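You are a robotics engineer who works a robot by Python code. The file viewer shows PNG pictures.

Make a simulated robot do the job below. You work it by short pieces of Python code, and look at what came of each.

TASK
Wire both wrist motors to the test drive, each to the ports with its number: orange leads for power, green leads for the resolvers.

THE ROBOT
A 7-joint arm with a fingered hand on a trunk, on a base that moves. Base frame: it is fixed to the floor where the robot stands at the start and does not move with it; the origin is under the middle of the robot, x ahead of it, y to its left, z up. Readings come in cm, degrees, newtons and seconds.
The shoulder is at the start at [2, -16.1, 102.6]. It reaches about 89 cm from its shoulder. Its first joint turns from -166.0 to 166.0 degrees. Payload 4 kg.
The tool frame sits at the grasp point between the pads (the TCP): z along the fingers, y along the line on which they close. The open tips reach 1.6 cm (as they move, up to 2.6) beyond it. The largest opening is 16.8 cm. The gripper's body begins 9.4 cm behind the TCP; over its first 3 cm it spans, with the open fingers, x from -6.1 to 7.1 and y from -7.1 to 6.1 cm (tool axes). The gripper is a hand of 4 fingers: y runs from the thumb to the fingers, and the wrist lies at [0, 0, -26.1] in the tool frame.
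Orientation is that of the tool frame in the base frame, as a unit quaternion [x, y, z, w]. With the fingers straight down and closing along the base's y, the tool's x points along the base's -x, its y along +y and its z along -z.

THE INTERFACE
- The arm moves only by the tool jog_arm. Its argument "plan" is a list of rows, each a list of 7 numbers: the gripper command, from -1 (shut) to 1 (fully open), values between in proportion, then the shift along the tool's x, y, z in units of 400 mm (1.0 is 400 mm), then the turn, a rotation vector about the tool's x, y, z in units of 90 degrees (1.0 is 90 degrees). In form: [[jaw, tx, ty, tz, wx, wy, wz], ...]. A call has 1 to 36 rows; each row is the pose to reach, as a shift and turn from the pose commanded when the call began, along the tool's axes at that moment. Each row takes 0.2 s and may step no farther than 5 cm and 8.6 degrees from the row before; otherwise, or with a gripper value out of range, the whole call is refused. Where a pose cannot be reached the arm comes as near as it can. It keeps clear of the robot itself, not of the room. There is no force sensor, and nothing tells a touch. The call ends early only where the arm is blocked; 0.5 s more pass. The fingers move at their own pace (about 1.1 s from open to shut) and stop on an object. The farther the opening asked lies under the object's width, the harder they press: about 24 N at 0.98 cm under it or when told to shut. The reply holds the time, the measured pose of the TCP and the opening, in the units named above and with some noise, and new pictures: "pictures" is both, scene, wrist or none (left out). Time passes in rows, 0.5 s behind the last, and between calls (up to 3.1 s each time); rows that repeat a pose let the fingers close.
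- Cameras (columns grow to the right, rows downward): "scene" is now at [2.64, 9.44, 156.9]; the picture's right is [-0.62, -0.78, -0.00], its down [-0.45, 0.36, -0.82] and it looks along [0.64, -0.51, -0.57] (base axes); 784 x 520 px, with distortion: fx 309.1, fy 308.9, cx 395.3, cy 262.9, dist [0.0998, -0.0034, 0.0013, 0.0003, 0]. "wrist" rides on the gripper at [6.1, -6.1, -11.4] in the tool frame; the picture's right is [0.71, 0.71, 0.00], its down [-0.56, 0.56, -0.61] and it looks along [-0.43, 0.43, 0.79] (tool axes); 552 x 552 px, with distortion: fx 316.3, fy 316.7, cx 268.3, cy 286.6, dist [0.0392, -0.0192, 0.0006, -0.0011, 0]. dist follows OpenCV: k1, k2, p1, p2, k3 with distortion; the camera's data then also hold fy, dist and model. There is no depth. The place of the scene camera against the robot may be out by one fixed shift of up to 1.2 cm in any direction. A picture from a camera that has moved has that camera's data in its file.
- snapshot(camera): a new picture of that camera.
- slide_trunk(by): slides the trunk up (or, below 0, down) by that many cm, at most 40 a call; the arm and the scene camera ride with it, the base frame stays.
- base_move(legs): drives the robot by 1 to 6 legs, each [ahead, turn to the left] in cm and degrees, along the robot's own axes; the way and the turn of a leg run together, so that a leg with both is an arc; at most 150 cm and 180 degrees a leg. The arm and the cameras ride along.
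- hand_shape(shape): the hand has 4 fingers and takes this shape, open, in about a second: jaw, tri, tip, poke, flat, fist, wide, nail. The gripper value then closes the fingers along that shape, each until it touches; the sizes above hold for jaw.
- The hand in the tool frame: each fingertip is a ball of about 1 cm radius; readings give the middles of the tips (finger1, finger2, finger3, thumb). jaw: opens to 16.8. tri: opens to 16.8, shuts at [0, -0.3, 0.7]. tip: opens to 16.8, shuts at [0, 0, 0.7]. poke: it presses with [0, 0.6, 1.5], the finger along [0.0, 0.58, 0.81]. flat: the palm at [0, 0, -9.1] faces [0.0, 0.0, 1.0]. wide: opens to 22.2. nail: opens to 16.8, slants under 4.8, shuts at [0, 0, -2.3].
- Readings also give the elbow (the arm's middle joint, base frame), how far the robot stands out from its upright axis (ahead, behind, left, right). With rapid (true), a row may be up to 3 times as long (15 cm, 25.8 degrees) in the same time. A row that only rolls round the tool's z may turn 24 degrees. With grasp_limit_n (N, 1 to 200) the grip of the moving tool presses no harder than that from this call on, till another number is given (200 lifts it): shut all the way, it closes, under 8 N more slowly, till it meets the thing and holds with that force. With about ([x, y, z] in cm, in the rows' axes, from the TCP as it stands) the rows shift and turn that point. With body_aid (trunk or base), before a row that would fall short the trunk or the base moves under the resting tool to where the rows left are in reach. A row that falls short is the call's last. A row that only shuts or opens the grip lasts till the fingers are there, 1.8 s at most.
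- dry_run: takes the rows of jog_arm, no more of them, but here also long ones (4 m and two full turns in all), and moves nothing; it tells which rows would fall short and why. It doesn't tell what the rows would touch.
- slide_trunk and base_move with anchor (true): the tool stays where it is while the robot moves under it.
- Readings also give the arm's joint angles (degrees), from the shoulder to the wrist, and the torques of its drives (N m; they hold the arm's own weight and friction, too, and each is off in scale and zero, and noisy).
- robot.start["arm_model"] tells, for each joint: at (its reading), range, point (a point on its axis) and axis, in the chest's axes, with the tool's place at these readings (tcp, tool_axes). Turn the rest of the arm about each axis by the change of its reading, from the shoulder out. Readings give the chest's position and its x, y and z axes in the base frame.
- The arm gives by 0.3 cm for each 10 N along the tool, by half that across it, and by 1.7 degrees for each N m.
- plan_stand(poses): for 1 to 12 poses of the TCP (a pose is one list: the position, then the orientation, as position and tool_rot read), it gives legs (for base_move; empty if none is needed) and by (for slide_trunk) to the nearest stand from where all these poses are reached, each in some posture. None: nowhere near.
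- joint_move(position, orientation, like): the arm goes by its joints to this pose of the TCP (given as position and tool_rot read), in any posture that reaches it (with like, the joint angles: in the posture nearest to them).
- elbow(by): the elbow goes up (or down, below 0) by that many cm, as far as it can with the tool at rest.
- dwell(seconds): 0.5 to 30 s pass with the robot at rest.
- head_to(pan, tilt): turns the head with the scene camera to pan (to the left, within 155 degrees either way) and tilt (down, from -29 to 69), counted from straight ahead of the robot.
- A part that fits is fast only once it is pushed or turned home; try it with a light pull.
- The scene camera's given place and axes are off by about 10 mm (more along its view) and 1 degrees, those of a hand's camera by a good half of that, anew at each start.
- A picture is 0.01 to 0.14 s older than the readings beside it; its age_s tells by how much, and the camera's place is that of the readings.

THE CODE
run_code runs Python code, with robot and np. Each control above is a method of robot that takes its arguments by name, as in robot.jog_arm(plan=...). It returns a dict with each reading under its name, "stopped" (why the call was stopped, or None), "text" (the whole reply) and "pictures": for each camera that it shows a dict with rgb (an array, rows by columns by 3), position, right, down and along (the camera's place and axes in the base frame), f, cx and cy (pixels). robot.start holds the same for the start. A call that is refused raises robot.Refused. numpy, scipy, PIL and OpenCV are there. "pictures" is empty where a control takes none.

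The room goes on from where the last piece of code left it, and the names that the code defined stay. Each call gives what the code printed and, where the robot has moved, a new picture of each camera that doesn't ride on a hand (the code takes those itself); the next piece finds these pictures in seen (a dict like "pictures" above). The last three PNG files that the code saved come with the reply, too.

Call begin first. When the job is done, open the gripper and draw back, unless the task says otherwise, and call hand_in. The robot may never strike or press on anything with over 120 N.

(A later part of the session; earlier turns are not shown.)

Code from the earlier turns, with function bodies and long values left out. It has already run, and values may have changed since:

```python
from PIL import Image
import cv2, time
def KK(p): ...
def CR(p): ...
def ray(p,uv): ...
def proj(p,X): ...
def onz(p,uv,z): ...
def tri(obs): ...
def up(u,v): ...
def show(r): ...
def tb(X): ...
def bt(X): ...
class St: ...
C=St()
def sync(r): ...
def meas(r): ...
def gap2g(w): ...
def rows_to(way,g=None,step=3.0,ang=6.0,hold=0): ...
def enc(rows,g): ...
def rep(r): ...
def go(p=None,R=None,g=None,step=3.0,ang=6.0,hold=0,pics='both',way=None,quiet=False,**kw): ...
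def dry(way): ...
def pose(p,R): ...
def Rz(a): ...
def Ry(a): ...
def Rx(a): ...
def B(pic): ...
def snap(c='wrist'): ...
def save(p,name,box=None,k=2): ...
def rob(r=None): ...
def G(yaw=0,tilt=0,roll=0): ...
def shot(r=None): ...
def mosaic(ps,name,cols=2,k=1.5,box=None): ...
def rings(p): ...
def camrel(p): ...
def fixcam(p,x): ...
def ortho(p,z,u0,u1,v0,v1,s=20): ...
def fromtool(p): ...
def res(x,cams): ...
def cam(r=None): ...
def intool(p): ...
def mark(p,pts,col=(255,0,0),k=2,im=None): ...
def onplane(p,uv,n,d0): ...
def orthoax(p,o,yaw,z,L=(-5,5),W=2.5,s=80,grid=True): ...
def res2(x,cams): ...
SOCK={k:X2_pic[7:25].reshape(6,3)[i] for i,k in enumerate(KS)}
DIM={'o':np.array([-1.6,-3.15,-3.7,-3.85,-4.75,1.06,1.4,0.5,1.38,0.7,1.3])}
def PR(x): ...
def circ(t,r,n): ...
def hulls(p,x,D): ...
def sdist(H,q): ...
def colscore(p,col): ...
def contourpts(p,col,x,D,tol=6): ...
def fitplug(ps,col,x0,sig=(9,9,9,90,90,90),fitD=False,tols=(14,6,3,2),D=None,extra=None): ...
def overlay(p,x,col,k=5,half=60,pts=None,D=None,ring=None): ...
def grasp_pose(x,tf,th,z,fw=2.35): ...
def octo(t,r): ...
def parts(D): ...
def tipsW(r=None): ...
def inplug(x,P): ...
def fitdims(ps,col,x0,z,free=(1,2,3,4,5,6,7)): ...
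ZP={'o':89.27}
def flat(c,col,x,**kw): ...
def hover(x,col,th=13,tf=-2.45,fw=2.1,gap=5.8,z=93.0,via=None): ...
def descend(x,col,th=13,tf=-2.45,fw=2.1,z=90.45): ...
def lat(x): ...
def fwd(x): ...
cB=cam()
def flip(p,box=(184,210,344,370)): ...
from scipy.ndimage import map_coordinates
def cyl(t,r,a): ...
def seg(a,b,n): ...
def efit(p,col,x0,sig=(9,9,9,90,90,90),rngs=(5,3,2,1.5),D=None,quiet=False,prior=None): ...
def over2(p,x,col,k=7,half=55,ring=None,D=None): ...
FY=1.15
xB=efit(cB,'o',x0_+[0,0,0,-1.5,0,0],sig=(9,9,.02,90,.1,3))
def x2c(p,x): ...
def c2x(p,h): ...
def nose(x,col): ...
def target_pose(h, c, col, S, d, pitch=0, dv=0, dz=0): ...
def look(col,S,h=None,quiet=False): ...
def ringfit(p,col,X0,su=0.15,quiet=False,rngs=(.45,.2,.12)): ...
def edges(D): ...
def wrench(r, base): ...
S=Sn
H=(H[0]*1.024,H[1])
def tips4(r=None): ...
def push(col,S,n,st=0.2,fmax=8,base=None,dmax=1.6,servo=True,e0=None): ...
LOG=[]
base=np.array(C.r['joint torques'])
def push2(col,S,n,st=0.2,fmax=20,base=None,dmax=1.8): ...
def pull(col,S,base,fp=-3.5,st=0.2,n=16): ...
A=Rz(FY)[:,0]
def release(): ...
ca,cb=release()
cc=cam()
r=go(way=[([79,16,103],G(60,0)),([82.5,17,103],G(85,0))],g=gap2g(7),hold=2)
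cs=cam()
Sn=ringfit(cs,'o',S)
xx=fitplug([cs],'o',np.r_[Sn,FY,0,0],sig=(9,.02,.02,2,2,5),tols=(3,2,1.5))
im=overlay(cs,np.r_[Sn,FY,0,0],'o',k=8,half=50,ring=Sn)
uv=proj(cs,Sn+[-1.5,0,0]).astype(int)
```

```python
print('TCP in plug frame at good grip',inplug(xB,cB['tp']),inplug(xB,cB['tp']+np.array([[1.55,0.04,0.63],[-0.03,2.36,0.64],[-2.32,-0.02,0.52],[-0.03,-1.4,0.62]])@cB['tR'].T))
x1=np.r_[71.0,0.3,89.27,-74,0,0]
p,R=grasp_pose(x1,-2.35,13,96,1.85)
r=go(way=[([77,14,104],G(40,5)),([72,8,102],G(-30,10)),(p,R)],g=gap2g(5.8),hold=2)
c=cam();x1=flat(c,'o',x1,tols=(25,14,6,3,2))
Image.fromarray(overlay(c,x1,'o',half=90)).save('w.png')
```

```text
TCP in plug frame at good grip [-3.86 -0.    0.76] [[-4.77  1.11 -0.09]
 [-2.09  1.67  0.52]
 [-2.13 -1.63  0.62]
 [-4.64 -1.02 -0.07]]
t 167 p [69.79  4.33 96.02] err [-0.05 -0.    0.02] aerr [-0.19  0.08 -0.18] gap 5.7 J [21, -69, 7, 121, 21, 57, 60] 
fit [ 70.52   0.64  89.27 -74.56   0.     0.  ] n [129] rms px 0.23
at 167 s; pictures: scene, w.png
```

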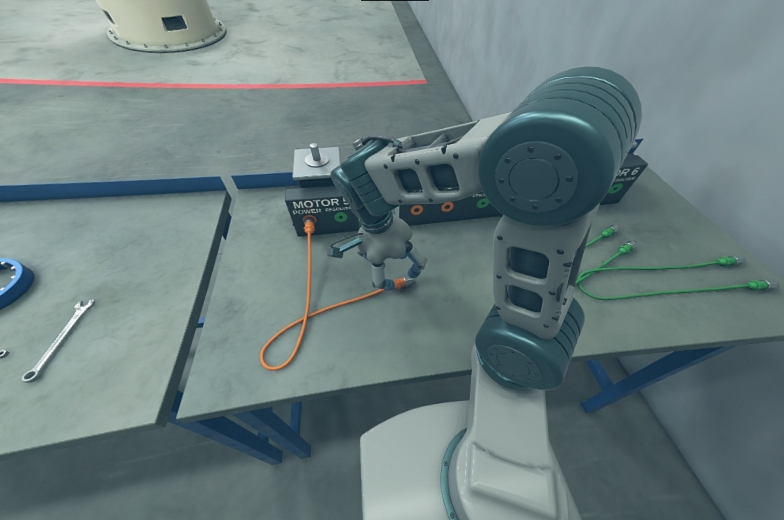

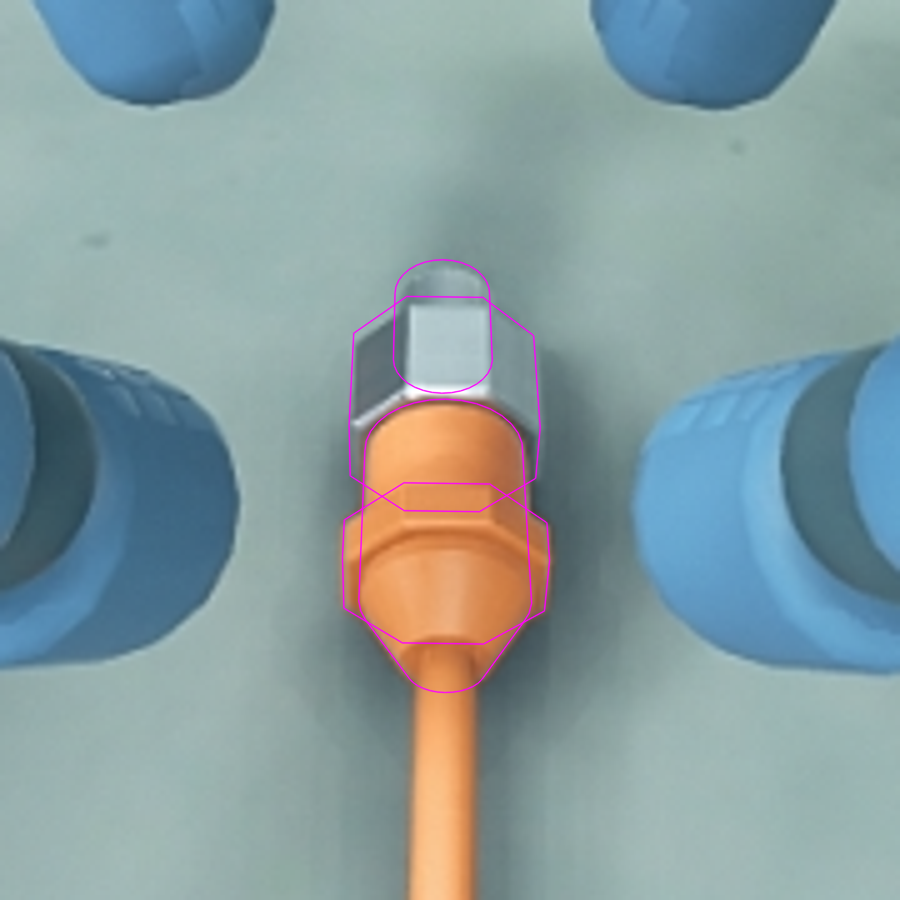

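```python
def settle(x,col,th,tc,z,n=3,tol=0.12):
    for i in range(n):
        p,R=grasp_pose(x,tc,th,z,0)
        if i==0: e=meas(C.r)[0]-C.p;e[2]=0;tgt=p-e*.5
        else: d=p-meas(C.r)[0];d[2]=0;tgt=C.p+d*.9
        r=go(tgt,R,step=.8,hold=1,quiet=True);c=cam();x=flat(c,col,x);q=inplug(x,meas(r)[0]);print('  tcp in plug',q,r['joint torques'])
        if abs(q[1])<tol and abs(q[0]-tc)<tol*1.5: break
    return x,c
def pick(x,col,th=14,tc=-4.15,zs=(92,90.65,90.3,90.1),gap2=4.6,F=13):
    x,c=settle(x,col,th,tc,zs[0],n=1)
    x,c=settle(x,col,th,tc,zs[1],n=3);xo=efit(c,col,x,sig=(9,9,.02,90,.1,5));co=c
    r=go([C.p[0],C.p[1],zs[2]],g=gap2g(gap2),hold=2,quiet=True,grasp_limit_n=8,pics='none')
    r=go([C.p[0],C.p[1],zs[3]],g=-1,hold=5,grasp_limit_n=8,quiet=True);ca=cam();print(tips4(),r['joint torques'])
    r=go(g=-1,hold=3,grasp_limit_n=F);cb=cam();print(r['fingertips'])
    return xo,co,ca,cb
xo,co,ca,cb=pick(x1,'o')
xb=efit(cb,'o',xo,sig=(9,9,.02,90,.1,5),rngs=(7,5,3,2,1.5));print(inplug(xb,tipsW()))
mosaic([over2(co,xo,'o'),over2(cb,xb,'o')],'w.png',k=1)
```

```text
fit [ 70.52   0.65  89.27 -74.86   0.     0.01] n [136] rms px 0.37 
  tcp in plug [-4.27 -0.06  2.55] [-0.42, -0.32, -11.49, -5.03, 0.63, 0.17, 0.01]
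fit [ 70.59   0.78  89.27 -74.84   0.    -0.02] n [141] rms px 0.36 
  tcp in plug [-4.05 -0.14  1.11] [0.16, 0.32, -11.47, -4.58, 0.46, -0.06, -0.01]
fit [ 70.63   0.61  89.27 -74.79   0.     0.04] n [140] rms px 0.34 
  tcp in plug [-4.19  0.29  1.31] [-0.46, -0.33, -11.47, -4.77, 0.63, 0.07, 0.02]
fit [ 70.55   0.77  89.27 -75.1    0.     0.04] n [140] rms px 0.38 
  tcp in plug [-4.   -0.14  1.28] [-0.42, -0.27, -11.09, -4.87, 0.62, 0.08, 0.03]
efit [ 70.49   0.91  89.27 -75.16  -0.    -0.83] 94 rms 0.36
[ 1.46  3.04 -3.17 -1.69] [0.23, -0.12, -9.1, -2.77, 0.52, 0.19, 0.03]
t 174 p [69.38  4.72 89.99] err [ 0.04  0.11 -0.11] aerr [-0.14 -0.03 -0.06] gap 2.0 J [20, -69, 15, 126, 17, 46, 66] 
[[1.31, -0.01, 0.67], [-0.05, 2.42, 0.43], [-2.67, 0.04, 0.52], [-0.09, -1.4, 0.69]]
efit [ 70.16   0.51  89.27 -76.29   0.01 -20.55] 70 rms 0.50
[[-5.04  1.14 -0.16]
 [-2.52  1.96  0.73]
 [-2.24 -1.57  0.69]
 [-4.98 -0.84 -0.17]]
at 174 s; pictures: scene, w.png
```

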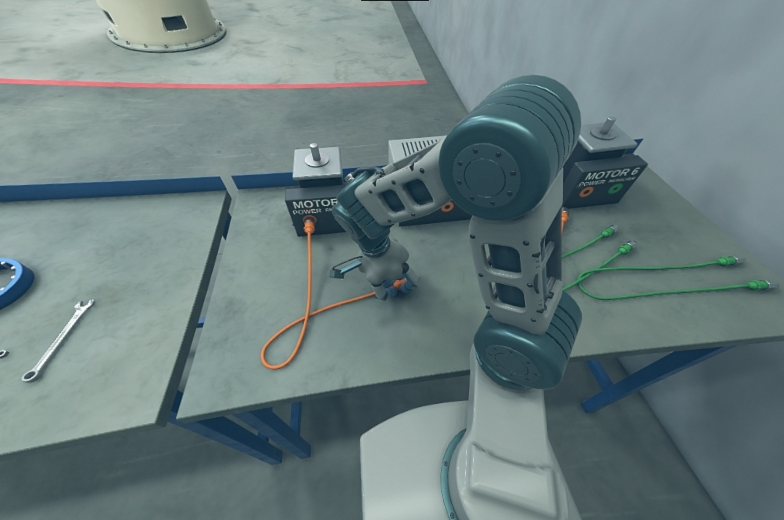

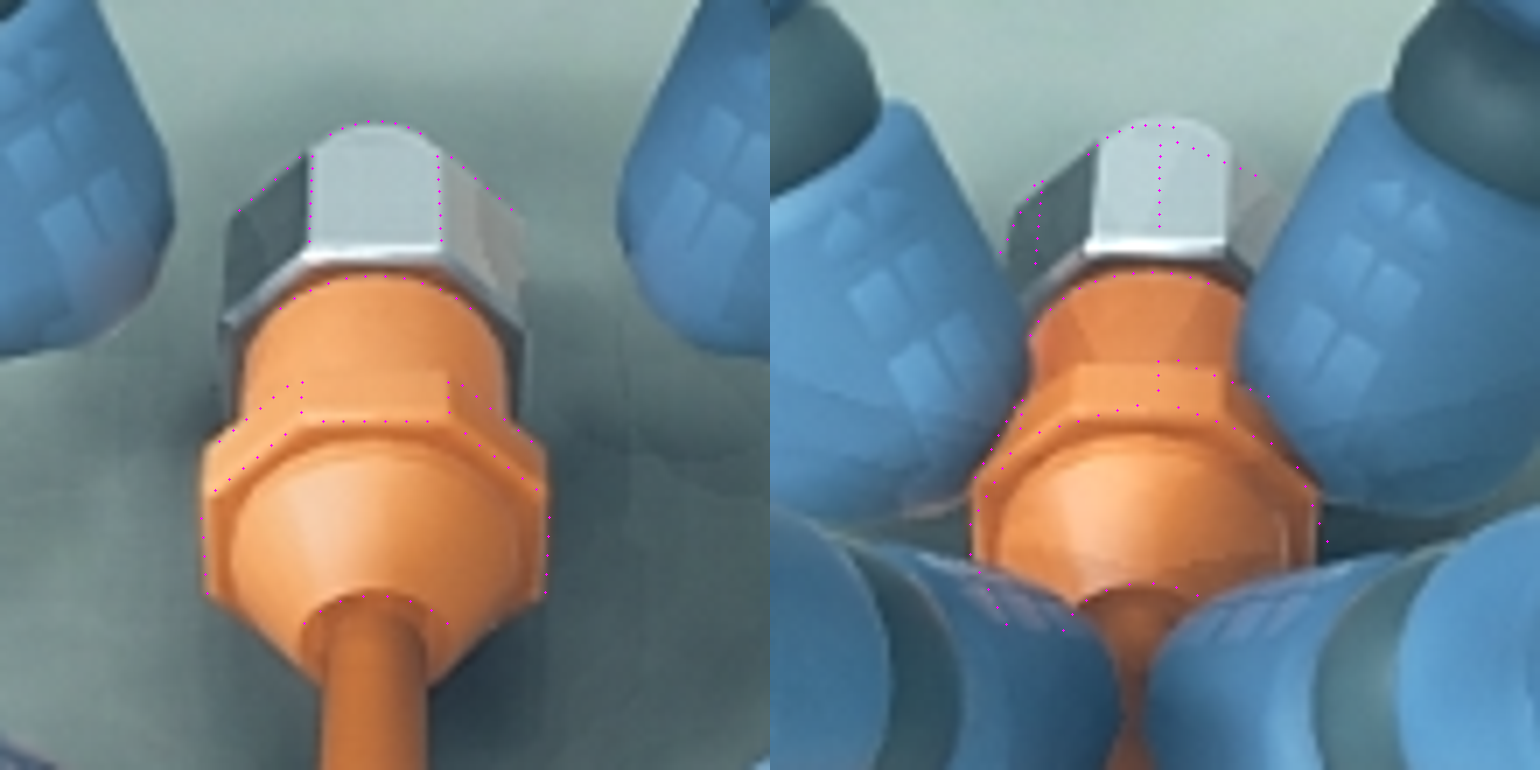

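```python
def escore(p,col,x):
    im=cv2.GaussianBlur(p['rgb'].astype('f4'),(0,0),0.7);t=0
    blue=cv2.dilate(((im[...,2]-im[...,0]>45)&(im[...,2]>im[...,1]+10)).astype('u1'),np.ones((3,3),'u1'))
    for e in edges(DIM[col]):
        uv=proj(p,x[:3]+e@PR(x).T);tg=np.gradient(uv,axis=0);n=np.c_[-tg[:,1],tg[:,0]];n/=np.linalg.norm(n,axis=1)[:,None]
        a,b=[np.stack([map_coordinates(im[...,k],[q[:,1],q[:,0]],order=1) for k in range(3)],-1) for q in (uv+.8*n,uv-.8*n)]
        ui=np.round(uv).astype(int);t+=(np.minimum(np.linalg.norm(a-b,axis=1),30)*(1-blue[ui[:,1],ui[:,0]])).sum()
    return t
def mfit(p,col,x0,sig=(9,9,.02,90,.1,2),dy=(-6,-3,0,3,6),da=(-.3,0,.3),dl=(-.2,0,.2),dp=(0,)):
    cand=[]
    for y in dy:
      for a in da:
        for l in dl:
          for pp in dp:
            x=np.array(x0,float);piv=x[:3]-PR(x)[:,0]*2.5;x[3]+=y;x[4]+=pp;x[:3]=piv+PR(x)[:,0]*(2.5+a)+lat(x)*l;cand.append((escore(p,col,x),x))
    cand.sort(key=lambda t:-t[0]);out=[]
    for s_,x in cand[:6]:
        x=efit(p,col,x,sig=sig,rngs=(3,2,1.5,1.5),quiet=True);out.append((escore(p,col,x),x))
    s_,x=max(out,key=lambda t:t[0]);print('mfit',x,'score',[int(o[0]) for o in out]);return x
xb=mfit(cb,'o',xo);print(inplug(xb,tipsW()))
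H=x2c(cb,xb)
r=go(C.p+[0,0,5],step=0.8,hold=2);cc=cam();print(r['fingertips'])
mosaic([over2(cb,xb,'o'),over2(cc,c2x(cc,H),'o')],'w.png',k=1)
```

```text
mfit [ 70.12   0.5   89.28 -77.39   0.02   0.35] score [2018, 1828, 2273, 2173, 2289, 1357]
[[-5.06  1.09 -0.16]
 [-2.56  1.96  0.72]
 [-2.22 -1.57  0.68]
 [-4.97 -0.88 -0.18]]
t 176 p [69.39  4.77 94.87] err [ 0.05  0.15 -0.23] aerr [-0.14 -0.03 -0.06] gap 1.99 J [20, -68, 8, 123, 21, 55, 62] 
[[1.31, -0.01, 0.67], [-0.05, 2.42, 0.43], [-2.67, 0.04, 0.52], [-0.09, -1.4, 0.69]]
at 176 s; pictures: scene, w.png
```

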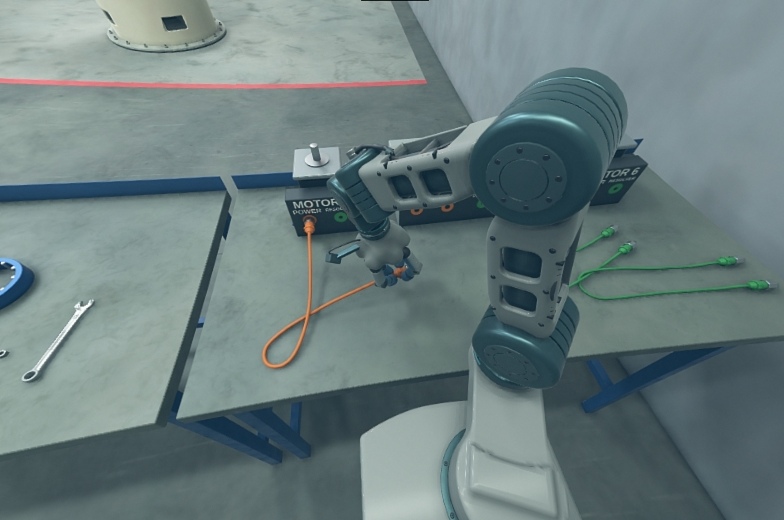

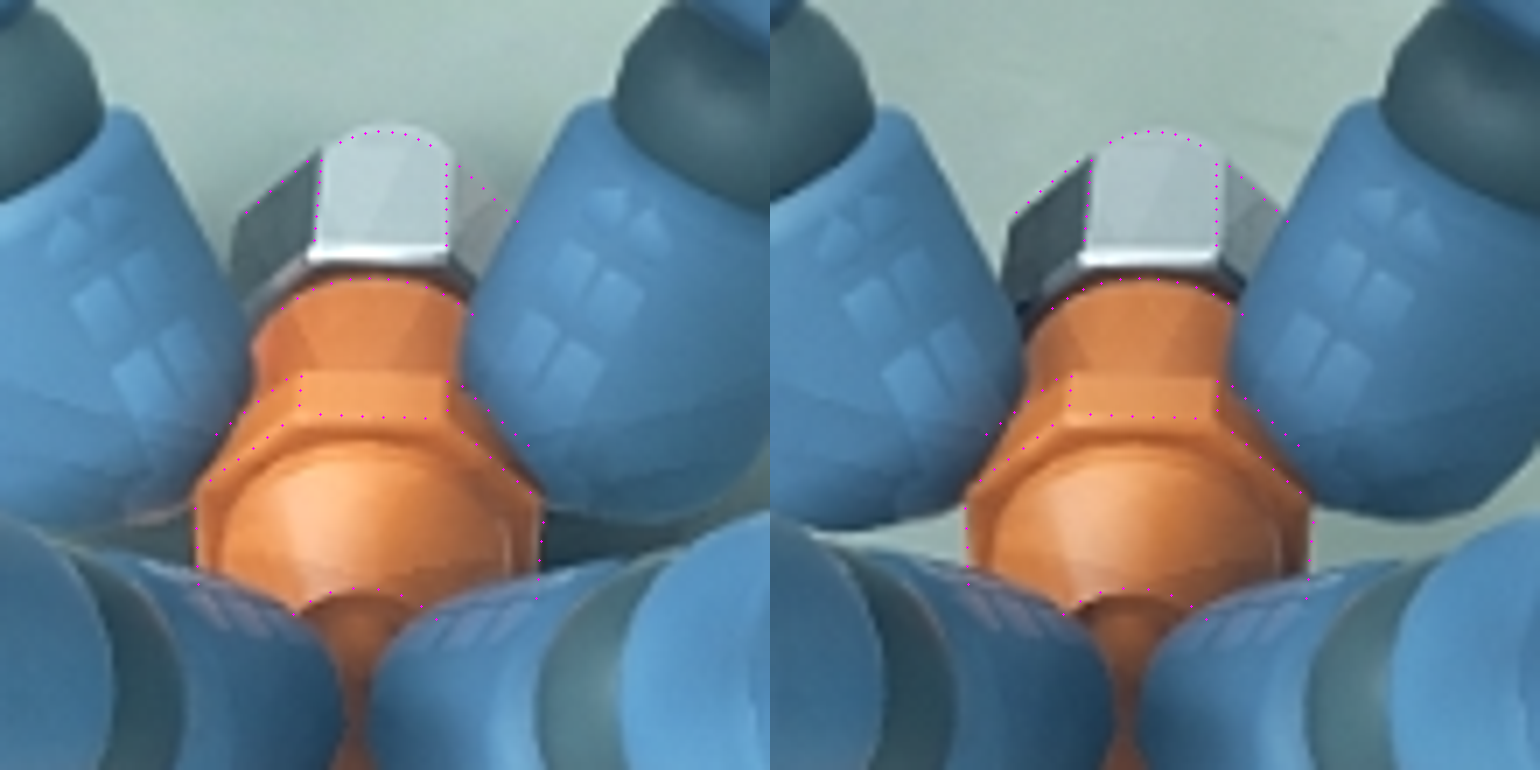

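```python
xc=efit(cc,'o',c2x(cc,H),sig=(.05,.05,.05,1,1,2),rngs=(2,1.5));H=x2c(cc,xc);H=(H[0]*1.024,H[1])
def approach(col,S,via=(),d=2.5):
    p,R=target_pose(H,cam(),col,S,d)
    r=go(way=list(via)+[(p+[-2,0,2],R),(p,R)],step=2,ang=5,hold=2)
    c,x,Sn,e=look(col,S)
    return c,x,Sn,e
S=SOCK['dp5']
c,x,Sn,e=approach('o',S,via=[([71,3,100],G(-50,14))]);print(Sn)
Image.fromarray(over2(c,x,'o',k=4,half=130,ring=Sn)).save('w.png')
```

```text
efit [ 70.07   0.44  94.22 -77.94   0.84  -0.41] 83 rms 0.40
t 181 p [81.68 -4.27 94.94] err [-0.01 -0.01 -0.17] aerr [ 0.08 -0.13 -0.21] gap 1.89 J [38, -57, 14, 114, 4, 39, -33] 
nose-port [-2.33 -0.04 -0.03] yaw/pitch [ 0.96 -0.16] tips [ 1.31  2.18 -2.67 -1.6 ] tq [-0.17, -0.41, -13.29, -5.94, 0.27, -0.28, 0.0]
[89.76 -4.02 93.91]
at 181 s; pictures: scene, w.png
```

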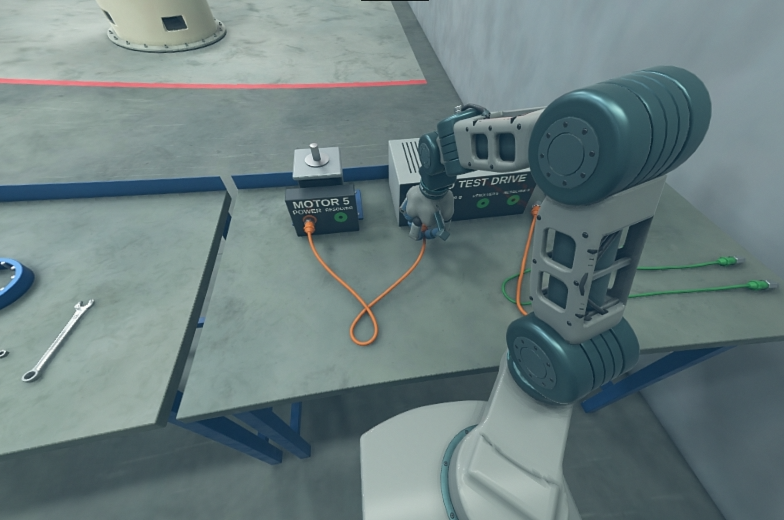

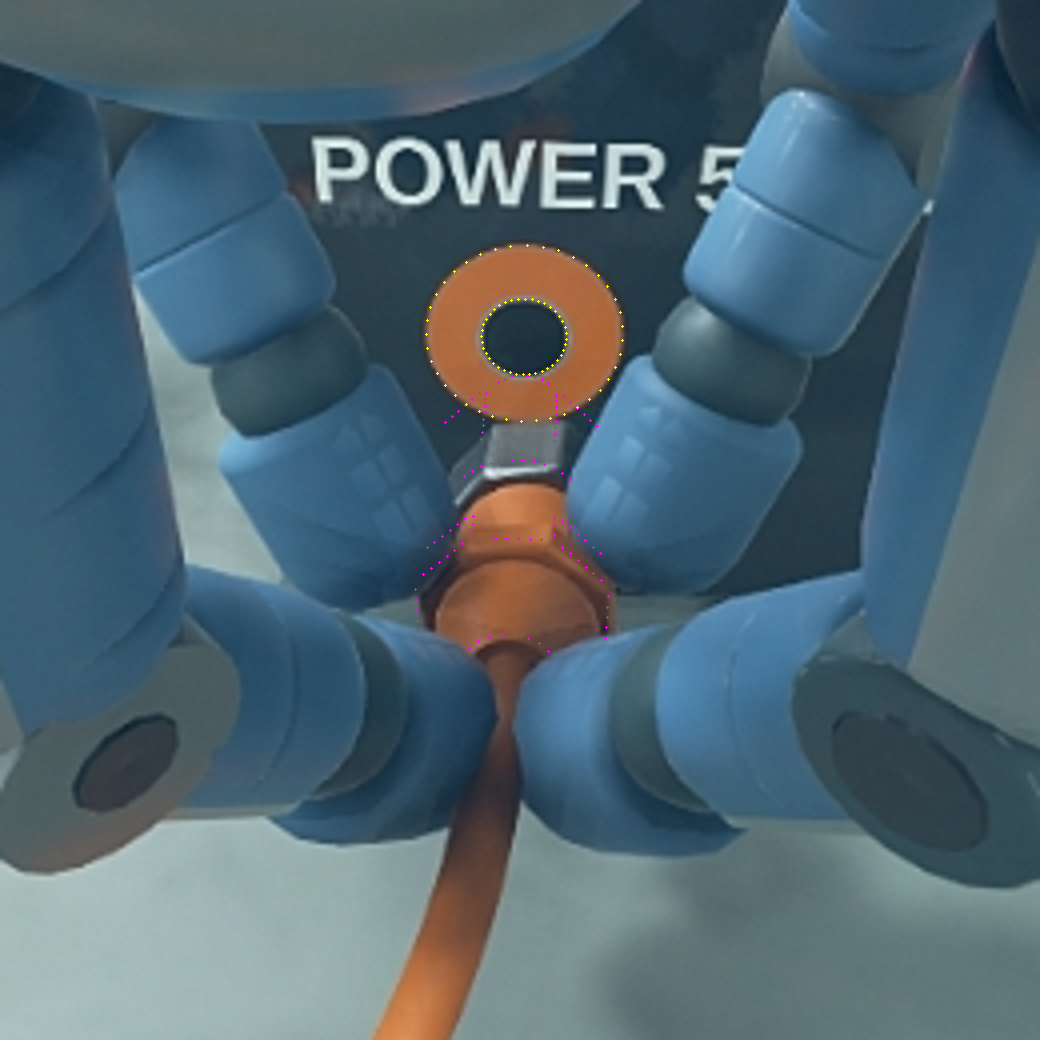

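```python
r=go(way=[([78,-4,93],G(2,14)),([77,-4,90.9],G(2,14))],step=1.5,hold=1,grasp_limit_n=9);c1=cam();print(tips4(),r['joint torques'])
r=go([77,-4,90.35],step=.3,hold=1);c2=cam();print(tips4(),r['joint torques'])
r=go(g=gap2g(5.8),hold=3);r=go(C.p+[0,0,2.5],step=1,hold=1);c3=cam()
mosaic([flip(c1),flip(c2),flip(c3)],'w.png',cols=3,k=4)
```

```text
t 182 p [76.98 -3.77 90.79] err [-0.02  0.23 -0.11] aerr [-0.01  0.21 -0.05] gap 1.62 J [39, -63, 12, 128, 6, 28, -27] 
[ 1.35  2.17 -2.58 -1.5 ] [-0.26, -0.2, -11.6, -5.57, 0.15, -0.17, -0.04]
t 183 p [77.09 -3.97 90.37] err [0.09 0.03 0.02] aerr [-0.18  0.01  0.03] gap 1.52 J [39, -63, 12, 128, 6, 27, -27] 
[ 1.38  2.03 -2.65 -1.5 ] [0.13, -0.32, -10.71, -4.39, 0.33, -0.18, -0.03]
t 185 p [76.98 -4.06 90.41] err [-0.02 -0.06  0.06] aerr [-0.05  0.1   0.05] gap 5.71 J [39, -62, 12, 128, 6, 27, -27] 
t 186 p [77.08 -4.01 92.79] err [ 0.08 -0.01 -0.06] aerr [-0.05  0.1   0.05] gap 5.88 J [39, -62, 9, 127, 6, 32, -27]
at 186 s; pictures: scene, w.png
```

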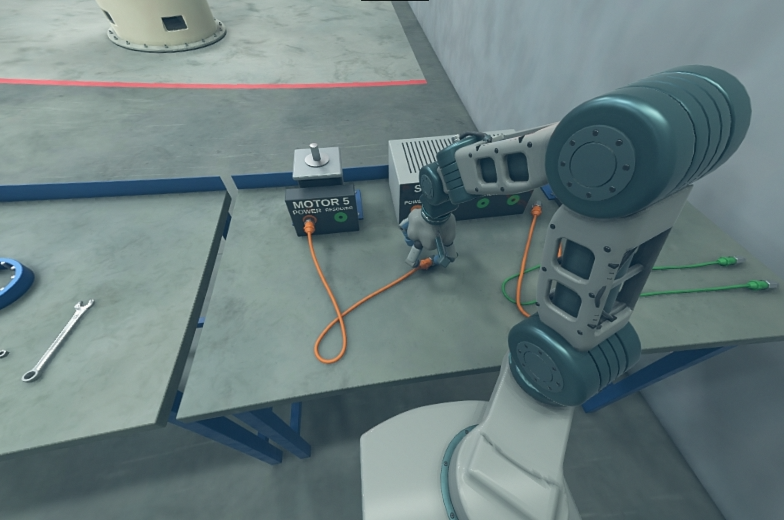

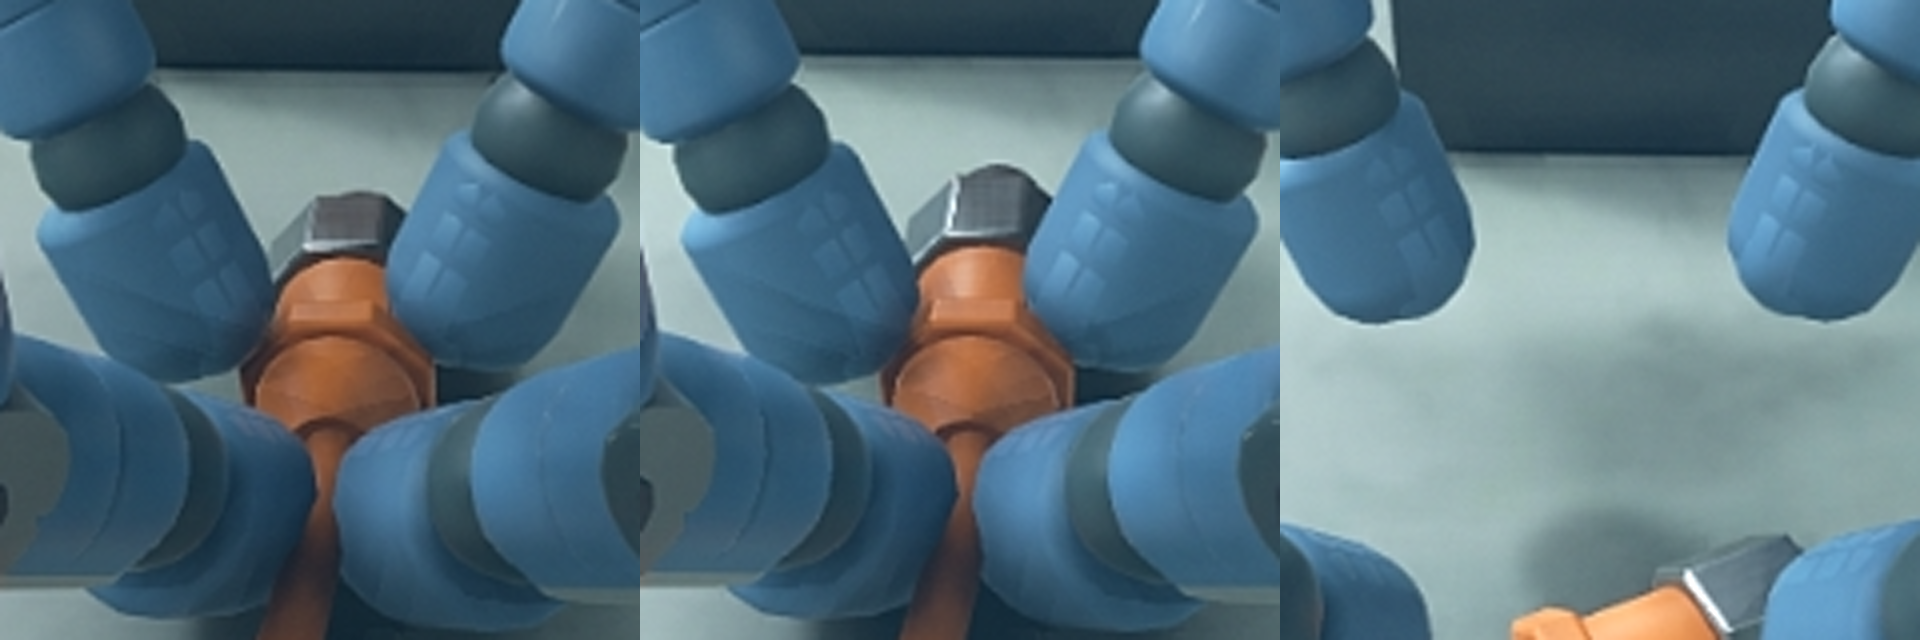

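```python
r=go(way=[(C.p+[0,0,4],C.R),([73,-1,98],G(-50,11))],hold=2);c=cam()
save(c['rgb'][::-1,::-1].copy(),'w.png')
```

```text
t 189 p [73.02 -0.93 97.83] err [ 0.02  0.07 -0.17] aerr [-0.14  0.11 -0.22] gap 5.91 J [29, -66, 3, 122, 19, 54, 27]
at 189 s; pictures: scene, w.png
```

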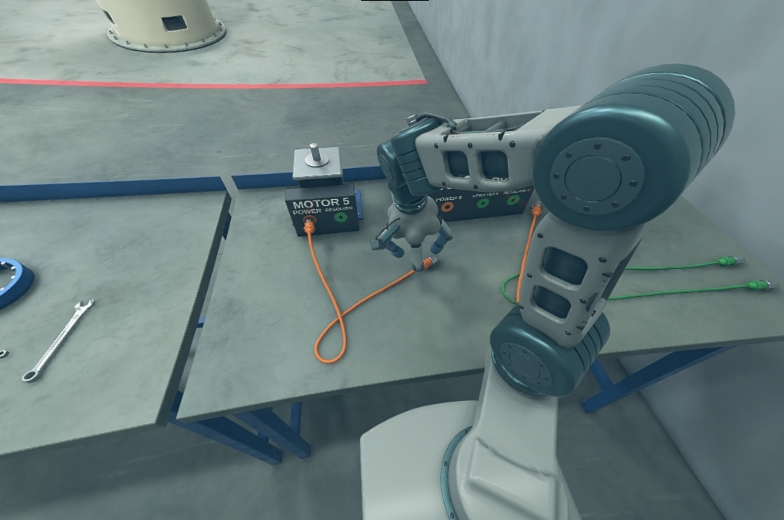

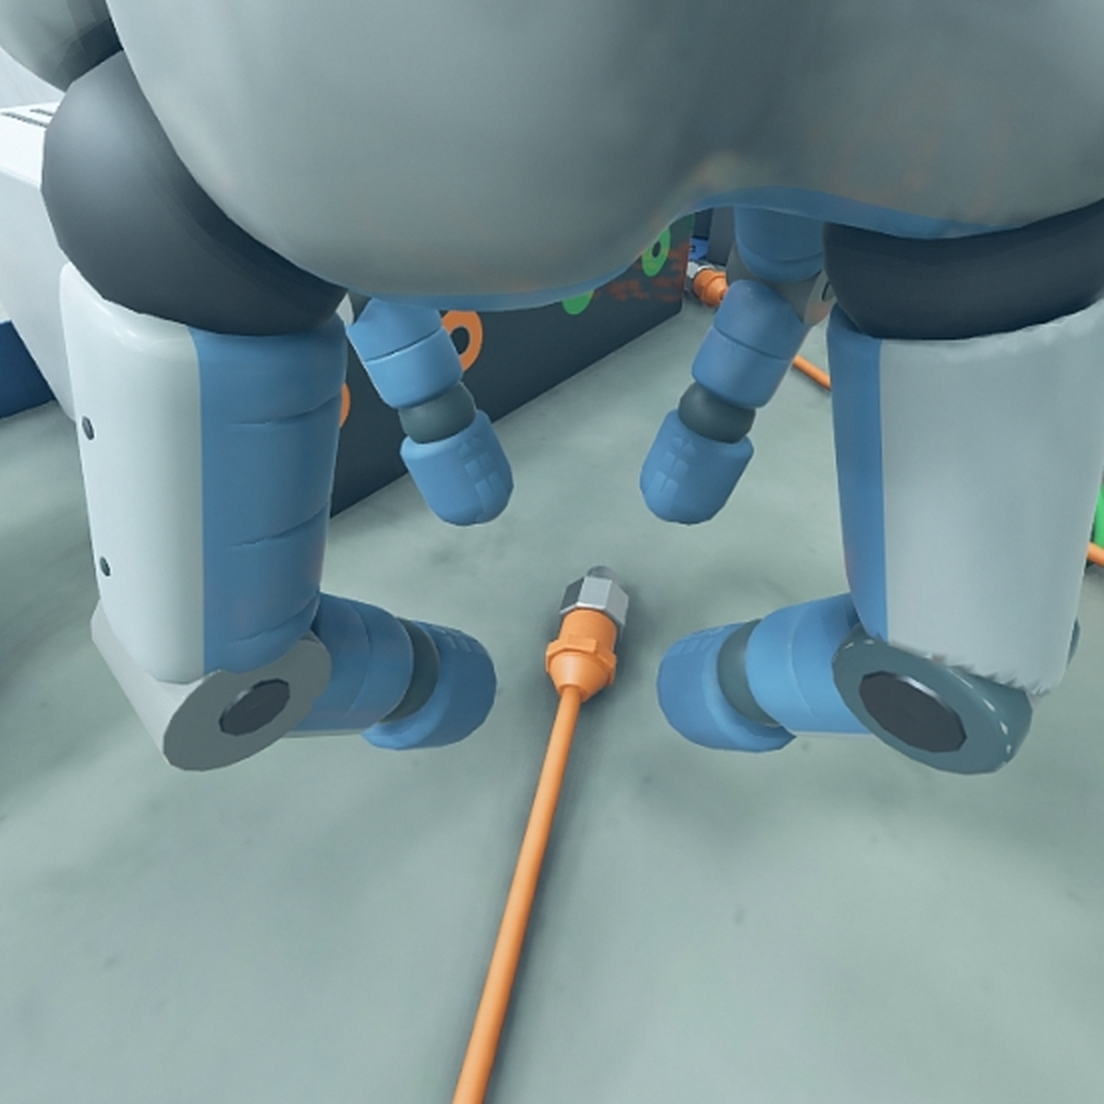

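```python
def guess(c,col,boot,front,k=2,flipped=True):
    f=lambda q:(551.5-np.array(q)/k) if flipped else np.array(q)/k
    a=onz(c,f(boot),ZP[col]);b=onz(c,f(front),ZP[col]);d=b-a;yaw=np.degrees(np.arctan2(d[1],d[0]))
    print('len',np.linalg.norm(d));return np.r_[a-Rz(yaw)[:,0]*DIM[col][4],yaw,0,0]
x1=flat(c,'o',guess(c,'o',(573,693),(600,580)))
xo,co,ca,cb=pick(x1,'o',th=11,zs=(92,90.6,90.2,89.95))
xb=mfit(cb,'o',xo);print(inplug(xb,tipsW()))
H=x2c(cb,xb)
r=go(C.p+[0,0,4],step=0.8,hold=2);cc=cam();print(r['fingertips'])
mosaic([over2(cb,xb,'o'),over2(cc,c2x(cc,H),'o')],'w.png',k=1)
```

```text
len 5.613074397308287
fit [ 76.31  -6.77  89.27 -62.71   0.    -0.03] n [107] rms px 0.29 
fit [ 76.42  -6.74  89.27 -62.54   0.    -0.01] n [139] rms px 0.36 
  tcp in plug [-4.2  -0.24  2.66] [-0.44, -0.21, -11.87, -5.35, 0.6, 0.04, -0.03]
fit [ 76.34  -6.6   89.27 -62.27   0.    -0.02] n [141] rms px 0.49 
  tcp in plug [-4.05  0.04  1.25] [-0.01, -0.52, -12.21, -4.8, 0.39, -0.07, 0.05]
efit [ 76.23  -6.54  89.26 -62.83  -0.01  -0.36] 98 rms 0.36
[ 1.54  3.1  -3.09 -1.6 ] [0.37, 0.15, -9.62, -3.37, 0.77, -0.03, 0.07]
t 196 p [74.5  -3.07 90.03] err [-0.07 -0.02  0.08] aerr [ 0.16  0.08 -0.01] gap 1.97 J [30, -61, 16, 124, 14, 40, 39] 
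[[1.35, -0.01, 0.66], [-0.01, 2.33, 0.5], [-2.56, 0.01, 0.48], [0.02, -1.34, 0.68]]
mfit [ 76.46  -6.8   89.28 -61.71  -0.     0.38] score [2468, 2430, 1780, 1811, 2298, 2221]
[[-5.02  1.01 -0.07]
 [-2.47  1.66  0.57]
 [-2.36 -1.78  0.62]
 [-5.04 -0.87 -0.09]]
t 197 p [74.61 -3.03 93.8 ] err [ 0.04  0.02 -0.15] aerr [-0.15  0.07 -0.18] gap 1.92 J [29, -61, 10, 122, 16, 48, 37] 
[[1.35, -0.01, 0.66], [-0.02, 2.47, 0.43], [-2.56, 0.01, 0.48], [0.02, -1.34, 0.68]]
at 197 s; pictures: scene, w.png
```

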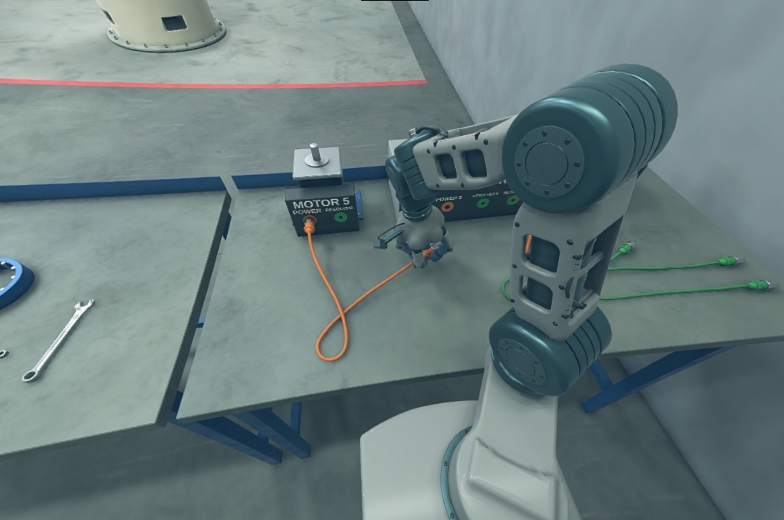

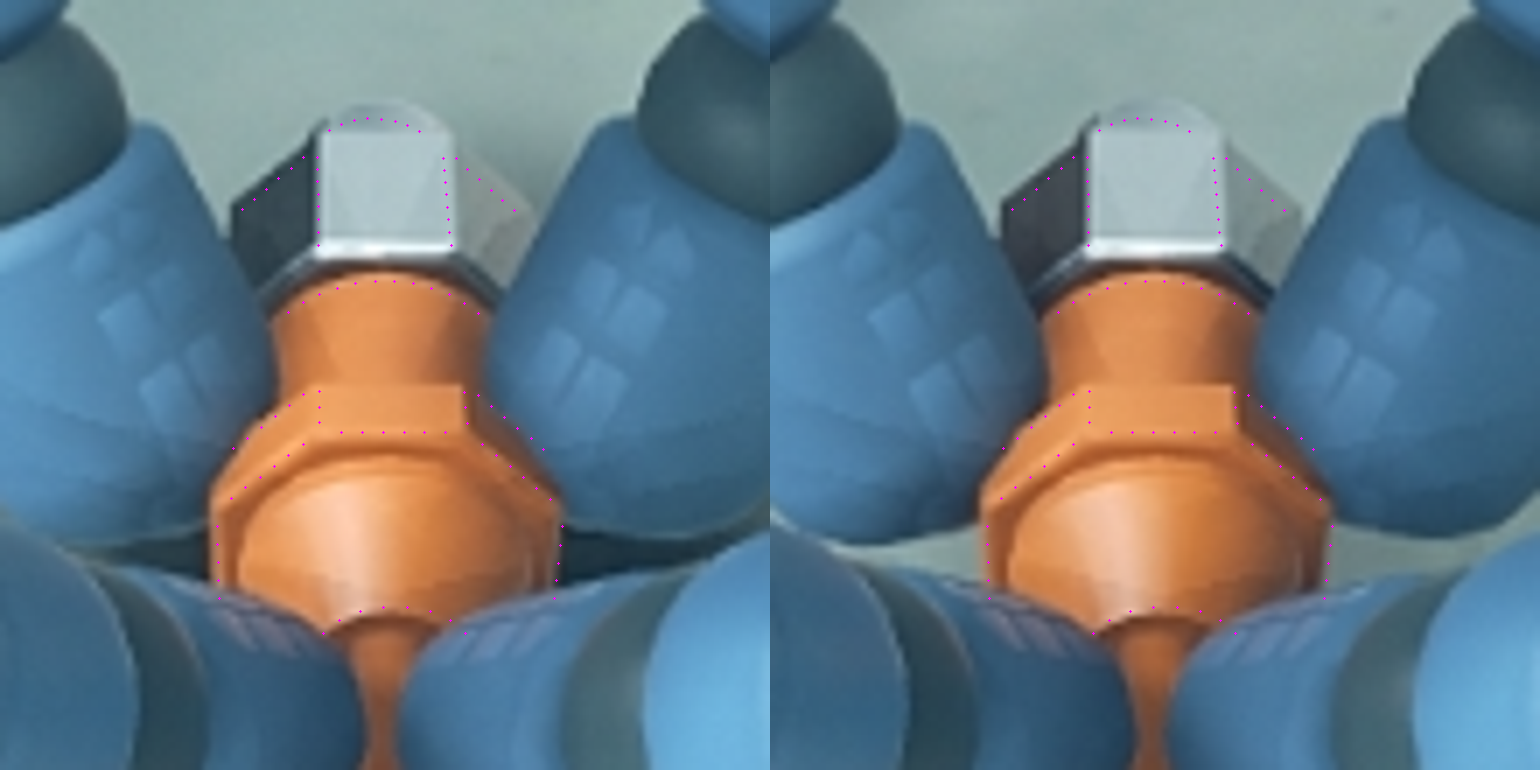

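```python
xc=mfit(cc,'o',c2x(cc,H),sig=(9,9,.1,90,9,2),dy=(-3,-1.5,0),da=(0,.2),dl=(-.1,0,.1),dp=(0,3,6));H=x2c(cc,xc);Hraw=H;H=(H[0]*1.024,H[1])
c,x,Sn,e=approach('o',S,via=[([75,-3,98],G(-40,11))]);print(Sn)
xr=c2x(c,Hraw);xn=mfit(c,'o',xr,sig=(.1,.1,.1,90,9,2),dy=(-2,0,2),da=(-.15,0,.15),dl=(-.1,0,.1),dp=(-3,0,3));print(xr)
mosaic([over2(cc,xc,'o'),over2(c,xn,'o',ring=Sn)],'w.png',k=1)
```

```text
mfit [ 76.46  -7.09  93.17 -62.06   3.54   0.24] score [2583, 2557, 2557, 2557, 2583, 2583]
t 201 p [81.6  -4.19 95.14] err [ 0.07 -0.01 -0.11] aerr [-0.37 -0.13 -0.04] gap 1.91 J [36, -54, 17, 109, 4, 48, -31] 
nose-port [-2.46  0.07 -0.08] yaw/pitch [1.16 0.16] tips [ 1.35  2.47 -2.56 -1.34] tq [0.14, -0.62, -13.97, -6.18, 0.25, -0.22, 0.01]
[89.89 -4.1  94.  ]
mfit [85.82 -4.11 94.19  0.44  0.57  2.2 ] score [2553, 2549, 2551, 2550, 2427, 2548]
[85.81 -4.1  94.19  1.16  0.16  0.11]
at 201 s; pictures: scene, w.png
```

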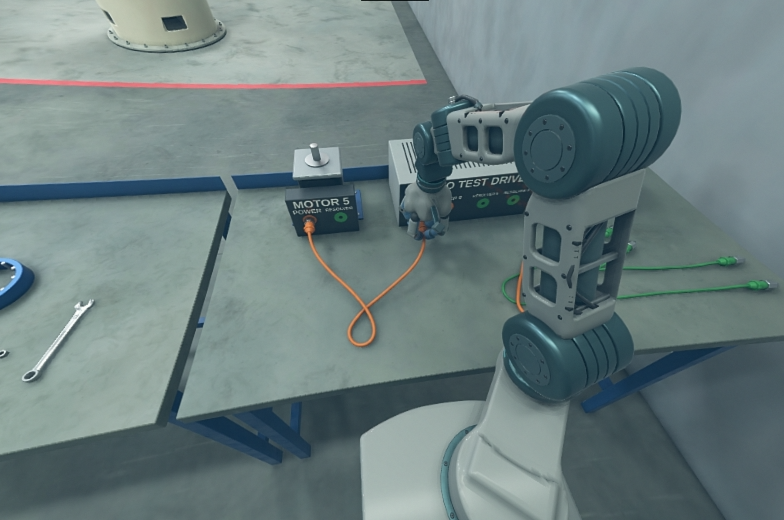

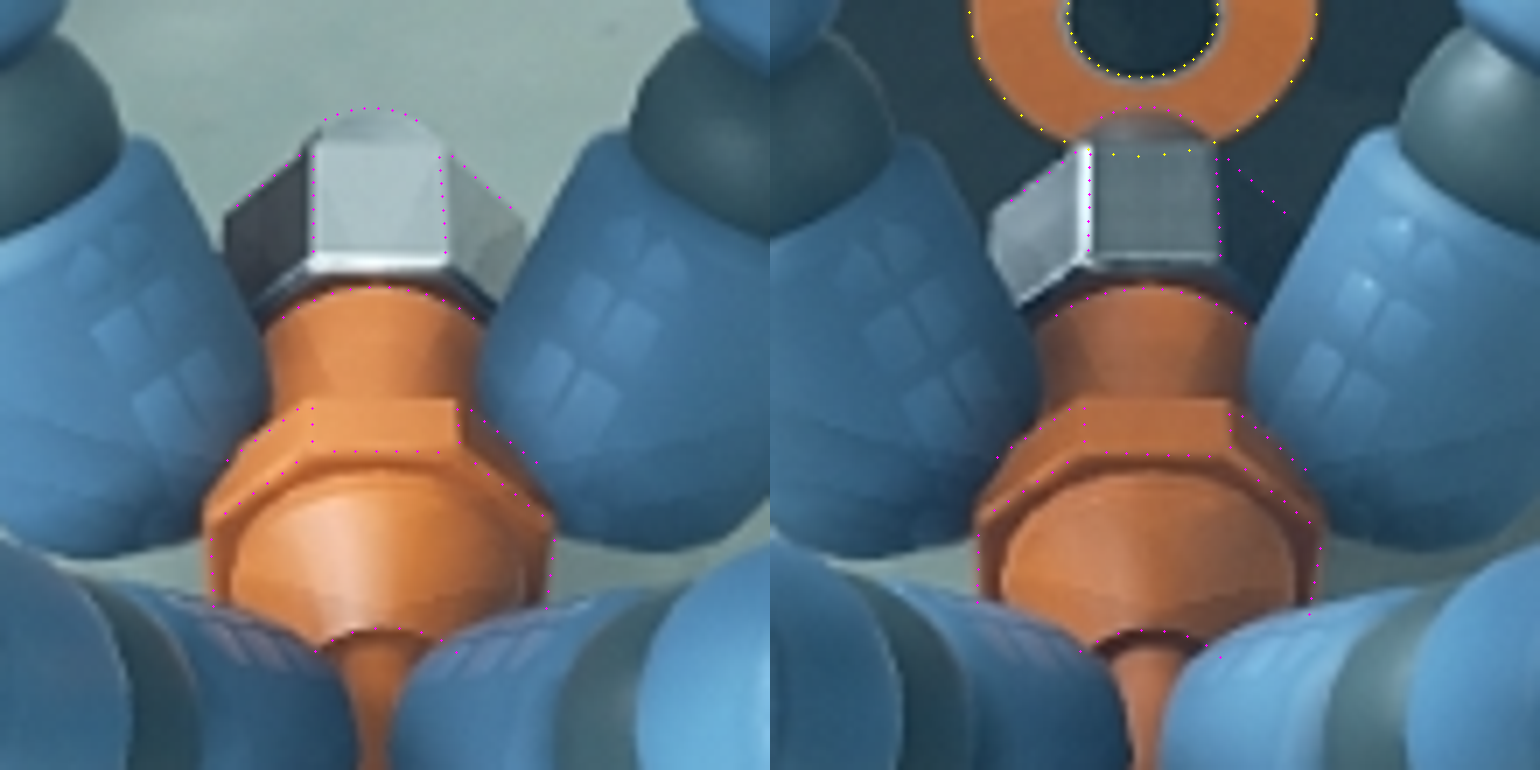

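```python
def aim(col,S,d=0.45,pitch=0,n=3):
    for i in range(n):
        c,x,Sn,e=look(col,S,quiet=(i==0))
        if i>0 and abs(e[1])<.08 and abs(e[2])<.08: break
        p,R=target_pose(H,c,col,Sn,d,pitch)
        if i>0: R=C.R;p=C.p+Rz(FY)@(np.array([0,-e[1],-e[2]])*.8)
        r=go(p,R,step=.7,hold=2,quiet=True)
    return look(col,S)
def enter(col,S,base,e,n=12,st=.2,fmax=4.5,dstop=0.6):
    servo=True
    for i in range(n):
        d=np.array([st,0,0])
        if servo: d[1:]=-np.clip(e[1:],-.15,.15)*0.6
        r=go(C.p+Rz(FY)@d,hold=1,quiet=True)
        c=cam();x=c2x(c,H);F=wrench(r,base);LOG.append(c);Sn=S
        if servo:
            try: Sn=ringfit(c,col,S,quiet=True,su=.08)
            except Exception: pass
            if np.linalg.norm(Sn-S)>.4: Sn=S
        e=Rz(FY).T@(nose(x,col)-Sn)
        print('%2d cmd'%i,C.p,'nose',e,'pitch %.1f F %.1f'%(x[4],F),np.array(r['joint torques'])-base,tips4())
        if e[0]>0.1: servo=False
        if F>fmax or e[0]>dstop: break
    return c,x,Sn,e
S=(Sn*2+SOCK['dp5'])/3
c,x,Sn,e=aim('o',S,pitch=1.5);S=(S+Sn)/2;print(S)
LOG=[];base=np.array(C.r['joint torques'])
c,x,Sn,e=enter('o',S,base,e)
Image.fromarray(over2(c,x,'o',ring=Sn,half=70)).save('w.png')
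```

```text
nose-port [-0.47  0.06  0.04] yaw/pitch [1.11 1.31] tips [ 1.35  2.47 -2.56 -1.34] tq [-0.13, -0.55, -14.53, -6.03, 0.27, -0.25, 0.02]
nose-port [-0.47  0.06  0.04] yaw/pitch [1.11 1.31] tips [ 1.35  2.47 -2.56 -1.34] tq [-0.13, -0.55, -14.53, -6.03, 0.27, -0.25, 0.02]
[89.93 -4.14 93.98]
 0 cmd [83.71 -4.24 95.17] nose [-0.25 -0.05 -0.01] pitch 1.4 F -0.5 [ 0.02  0.53  0.21 -0.56 -0.22  0.14 -0.06] [ 1.35  2.47 -2.56 -1.34]
 1 cmd [83.91 -4.2  95.18] nose [-0.04  0.02 -0.02] pitch 1.4 F -0.5 [-0.36  0.56  0.19 -0.44 -0.11  0.14 -0.05] [ 1.35  2.47 -2.56 -1.34]
 2 cmd [84.11 -4.21 95.19] nose [ 0.06 -0.02  0.08] pitch 1.4 F -0.4 [-0.46  0.55  0.12 -0.45 -0.23  0.11 -0.06] [ 1.35  2.47 -2.56 -1.34]
 3 cmd [84.31 -4.2  95.14] nose [ 0.2  -0.15 -0.02] pitch 1.3 F -0.0 [-0.24  0.36  0.09 -0.37 -0.11  0.   -0.04] [ 1.35  2.47 -2.56 -1.34]
 4 cmd [84.51 -4.19 95.14] nose [ 0.55 -0.19  0.06] pitch 1.4 F -0.5 [-0.42  0.75 -0.07 -0.54 -0.21  0.12 -0.07] [ 1.35  2.47 -2.56 -1.34]
 5 cmd [84.71 -4.19 95.14] nose [ 0.52 -0.05 -0.23] pitch 1.3 F 3.5 [-0.4   0.65 -1.3  -2.09 -0.05 -0.88 -0.04] [ 1.35  2.47 -2.48 -1.34]
 6 cmd [84.91 -4.18 95.14] nose [ 0.54 -0.07 -0.06] pitch 1.2 F 6.0 [-0.56  0.73 -1.82 -3.27  0.08 -1.54 -0.03] [ 1.35  2.47 -2.48 -1.34]
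at 206 s; pictures: scene, w.png
```

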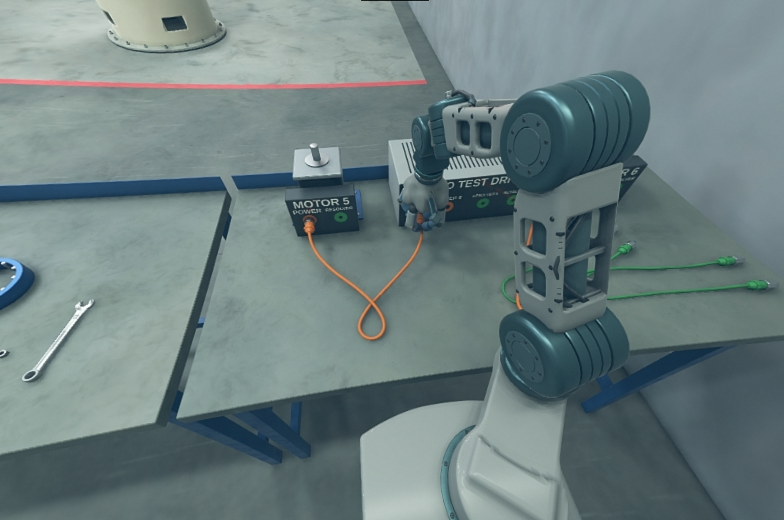

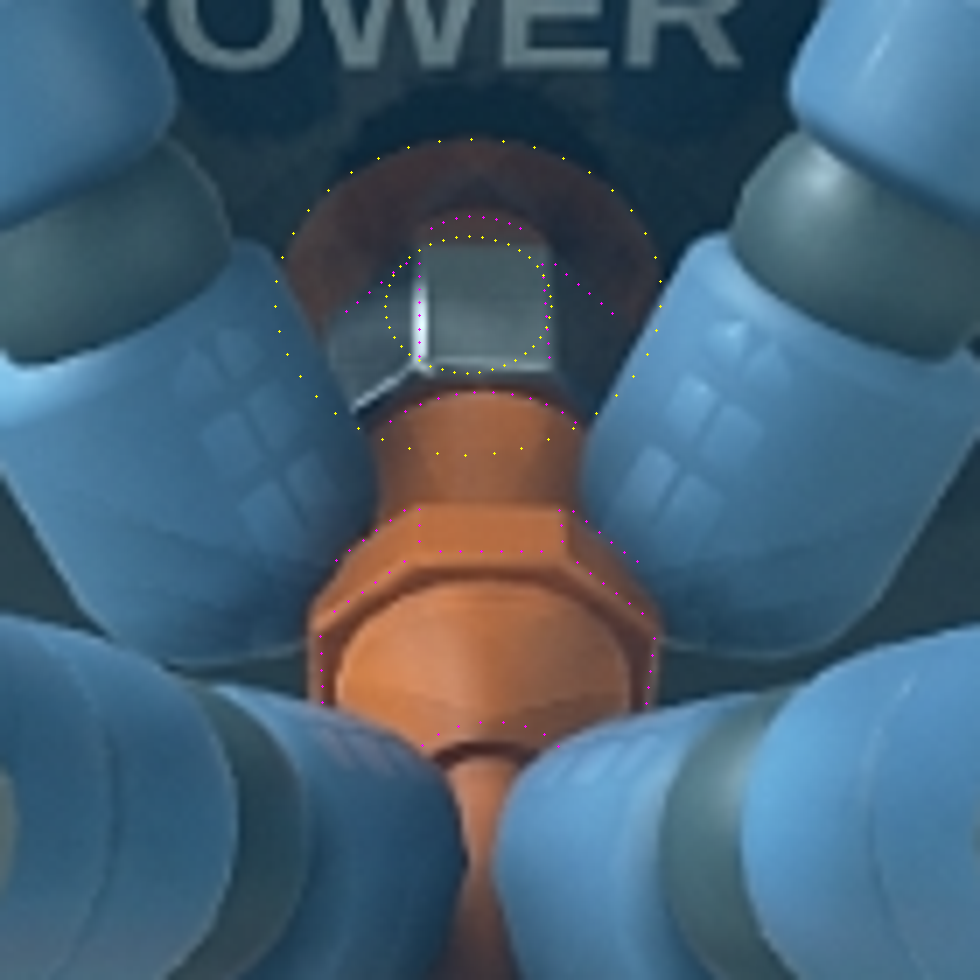

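```python
def br(a,g=1.8): return np.clip(a.astype(float)*g,0,255).astype('u1')
mosaic([br(flip(p,(224,285,304,355))) for p in LOG[:8]],'w.png',cols=4,k=6)
```

```text
at 206 s; pictures: w.png
```

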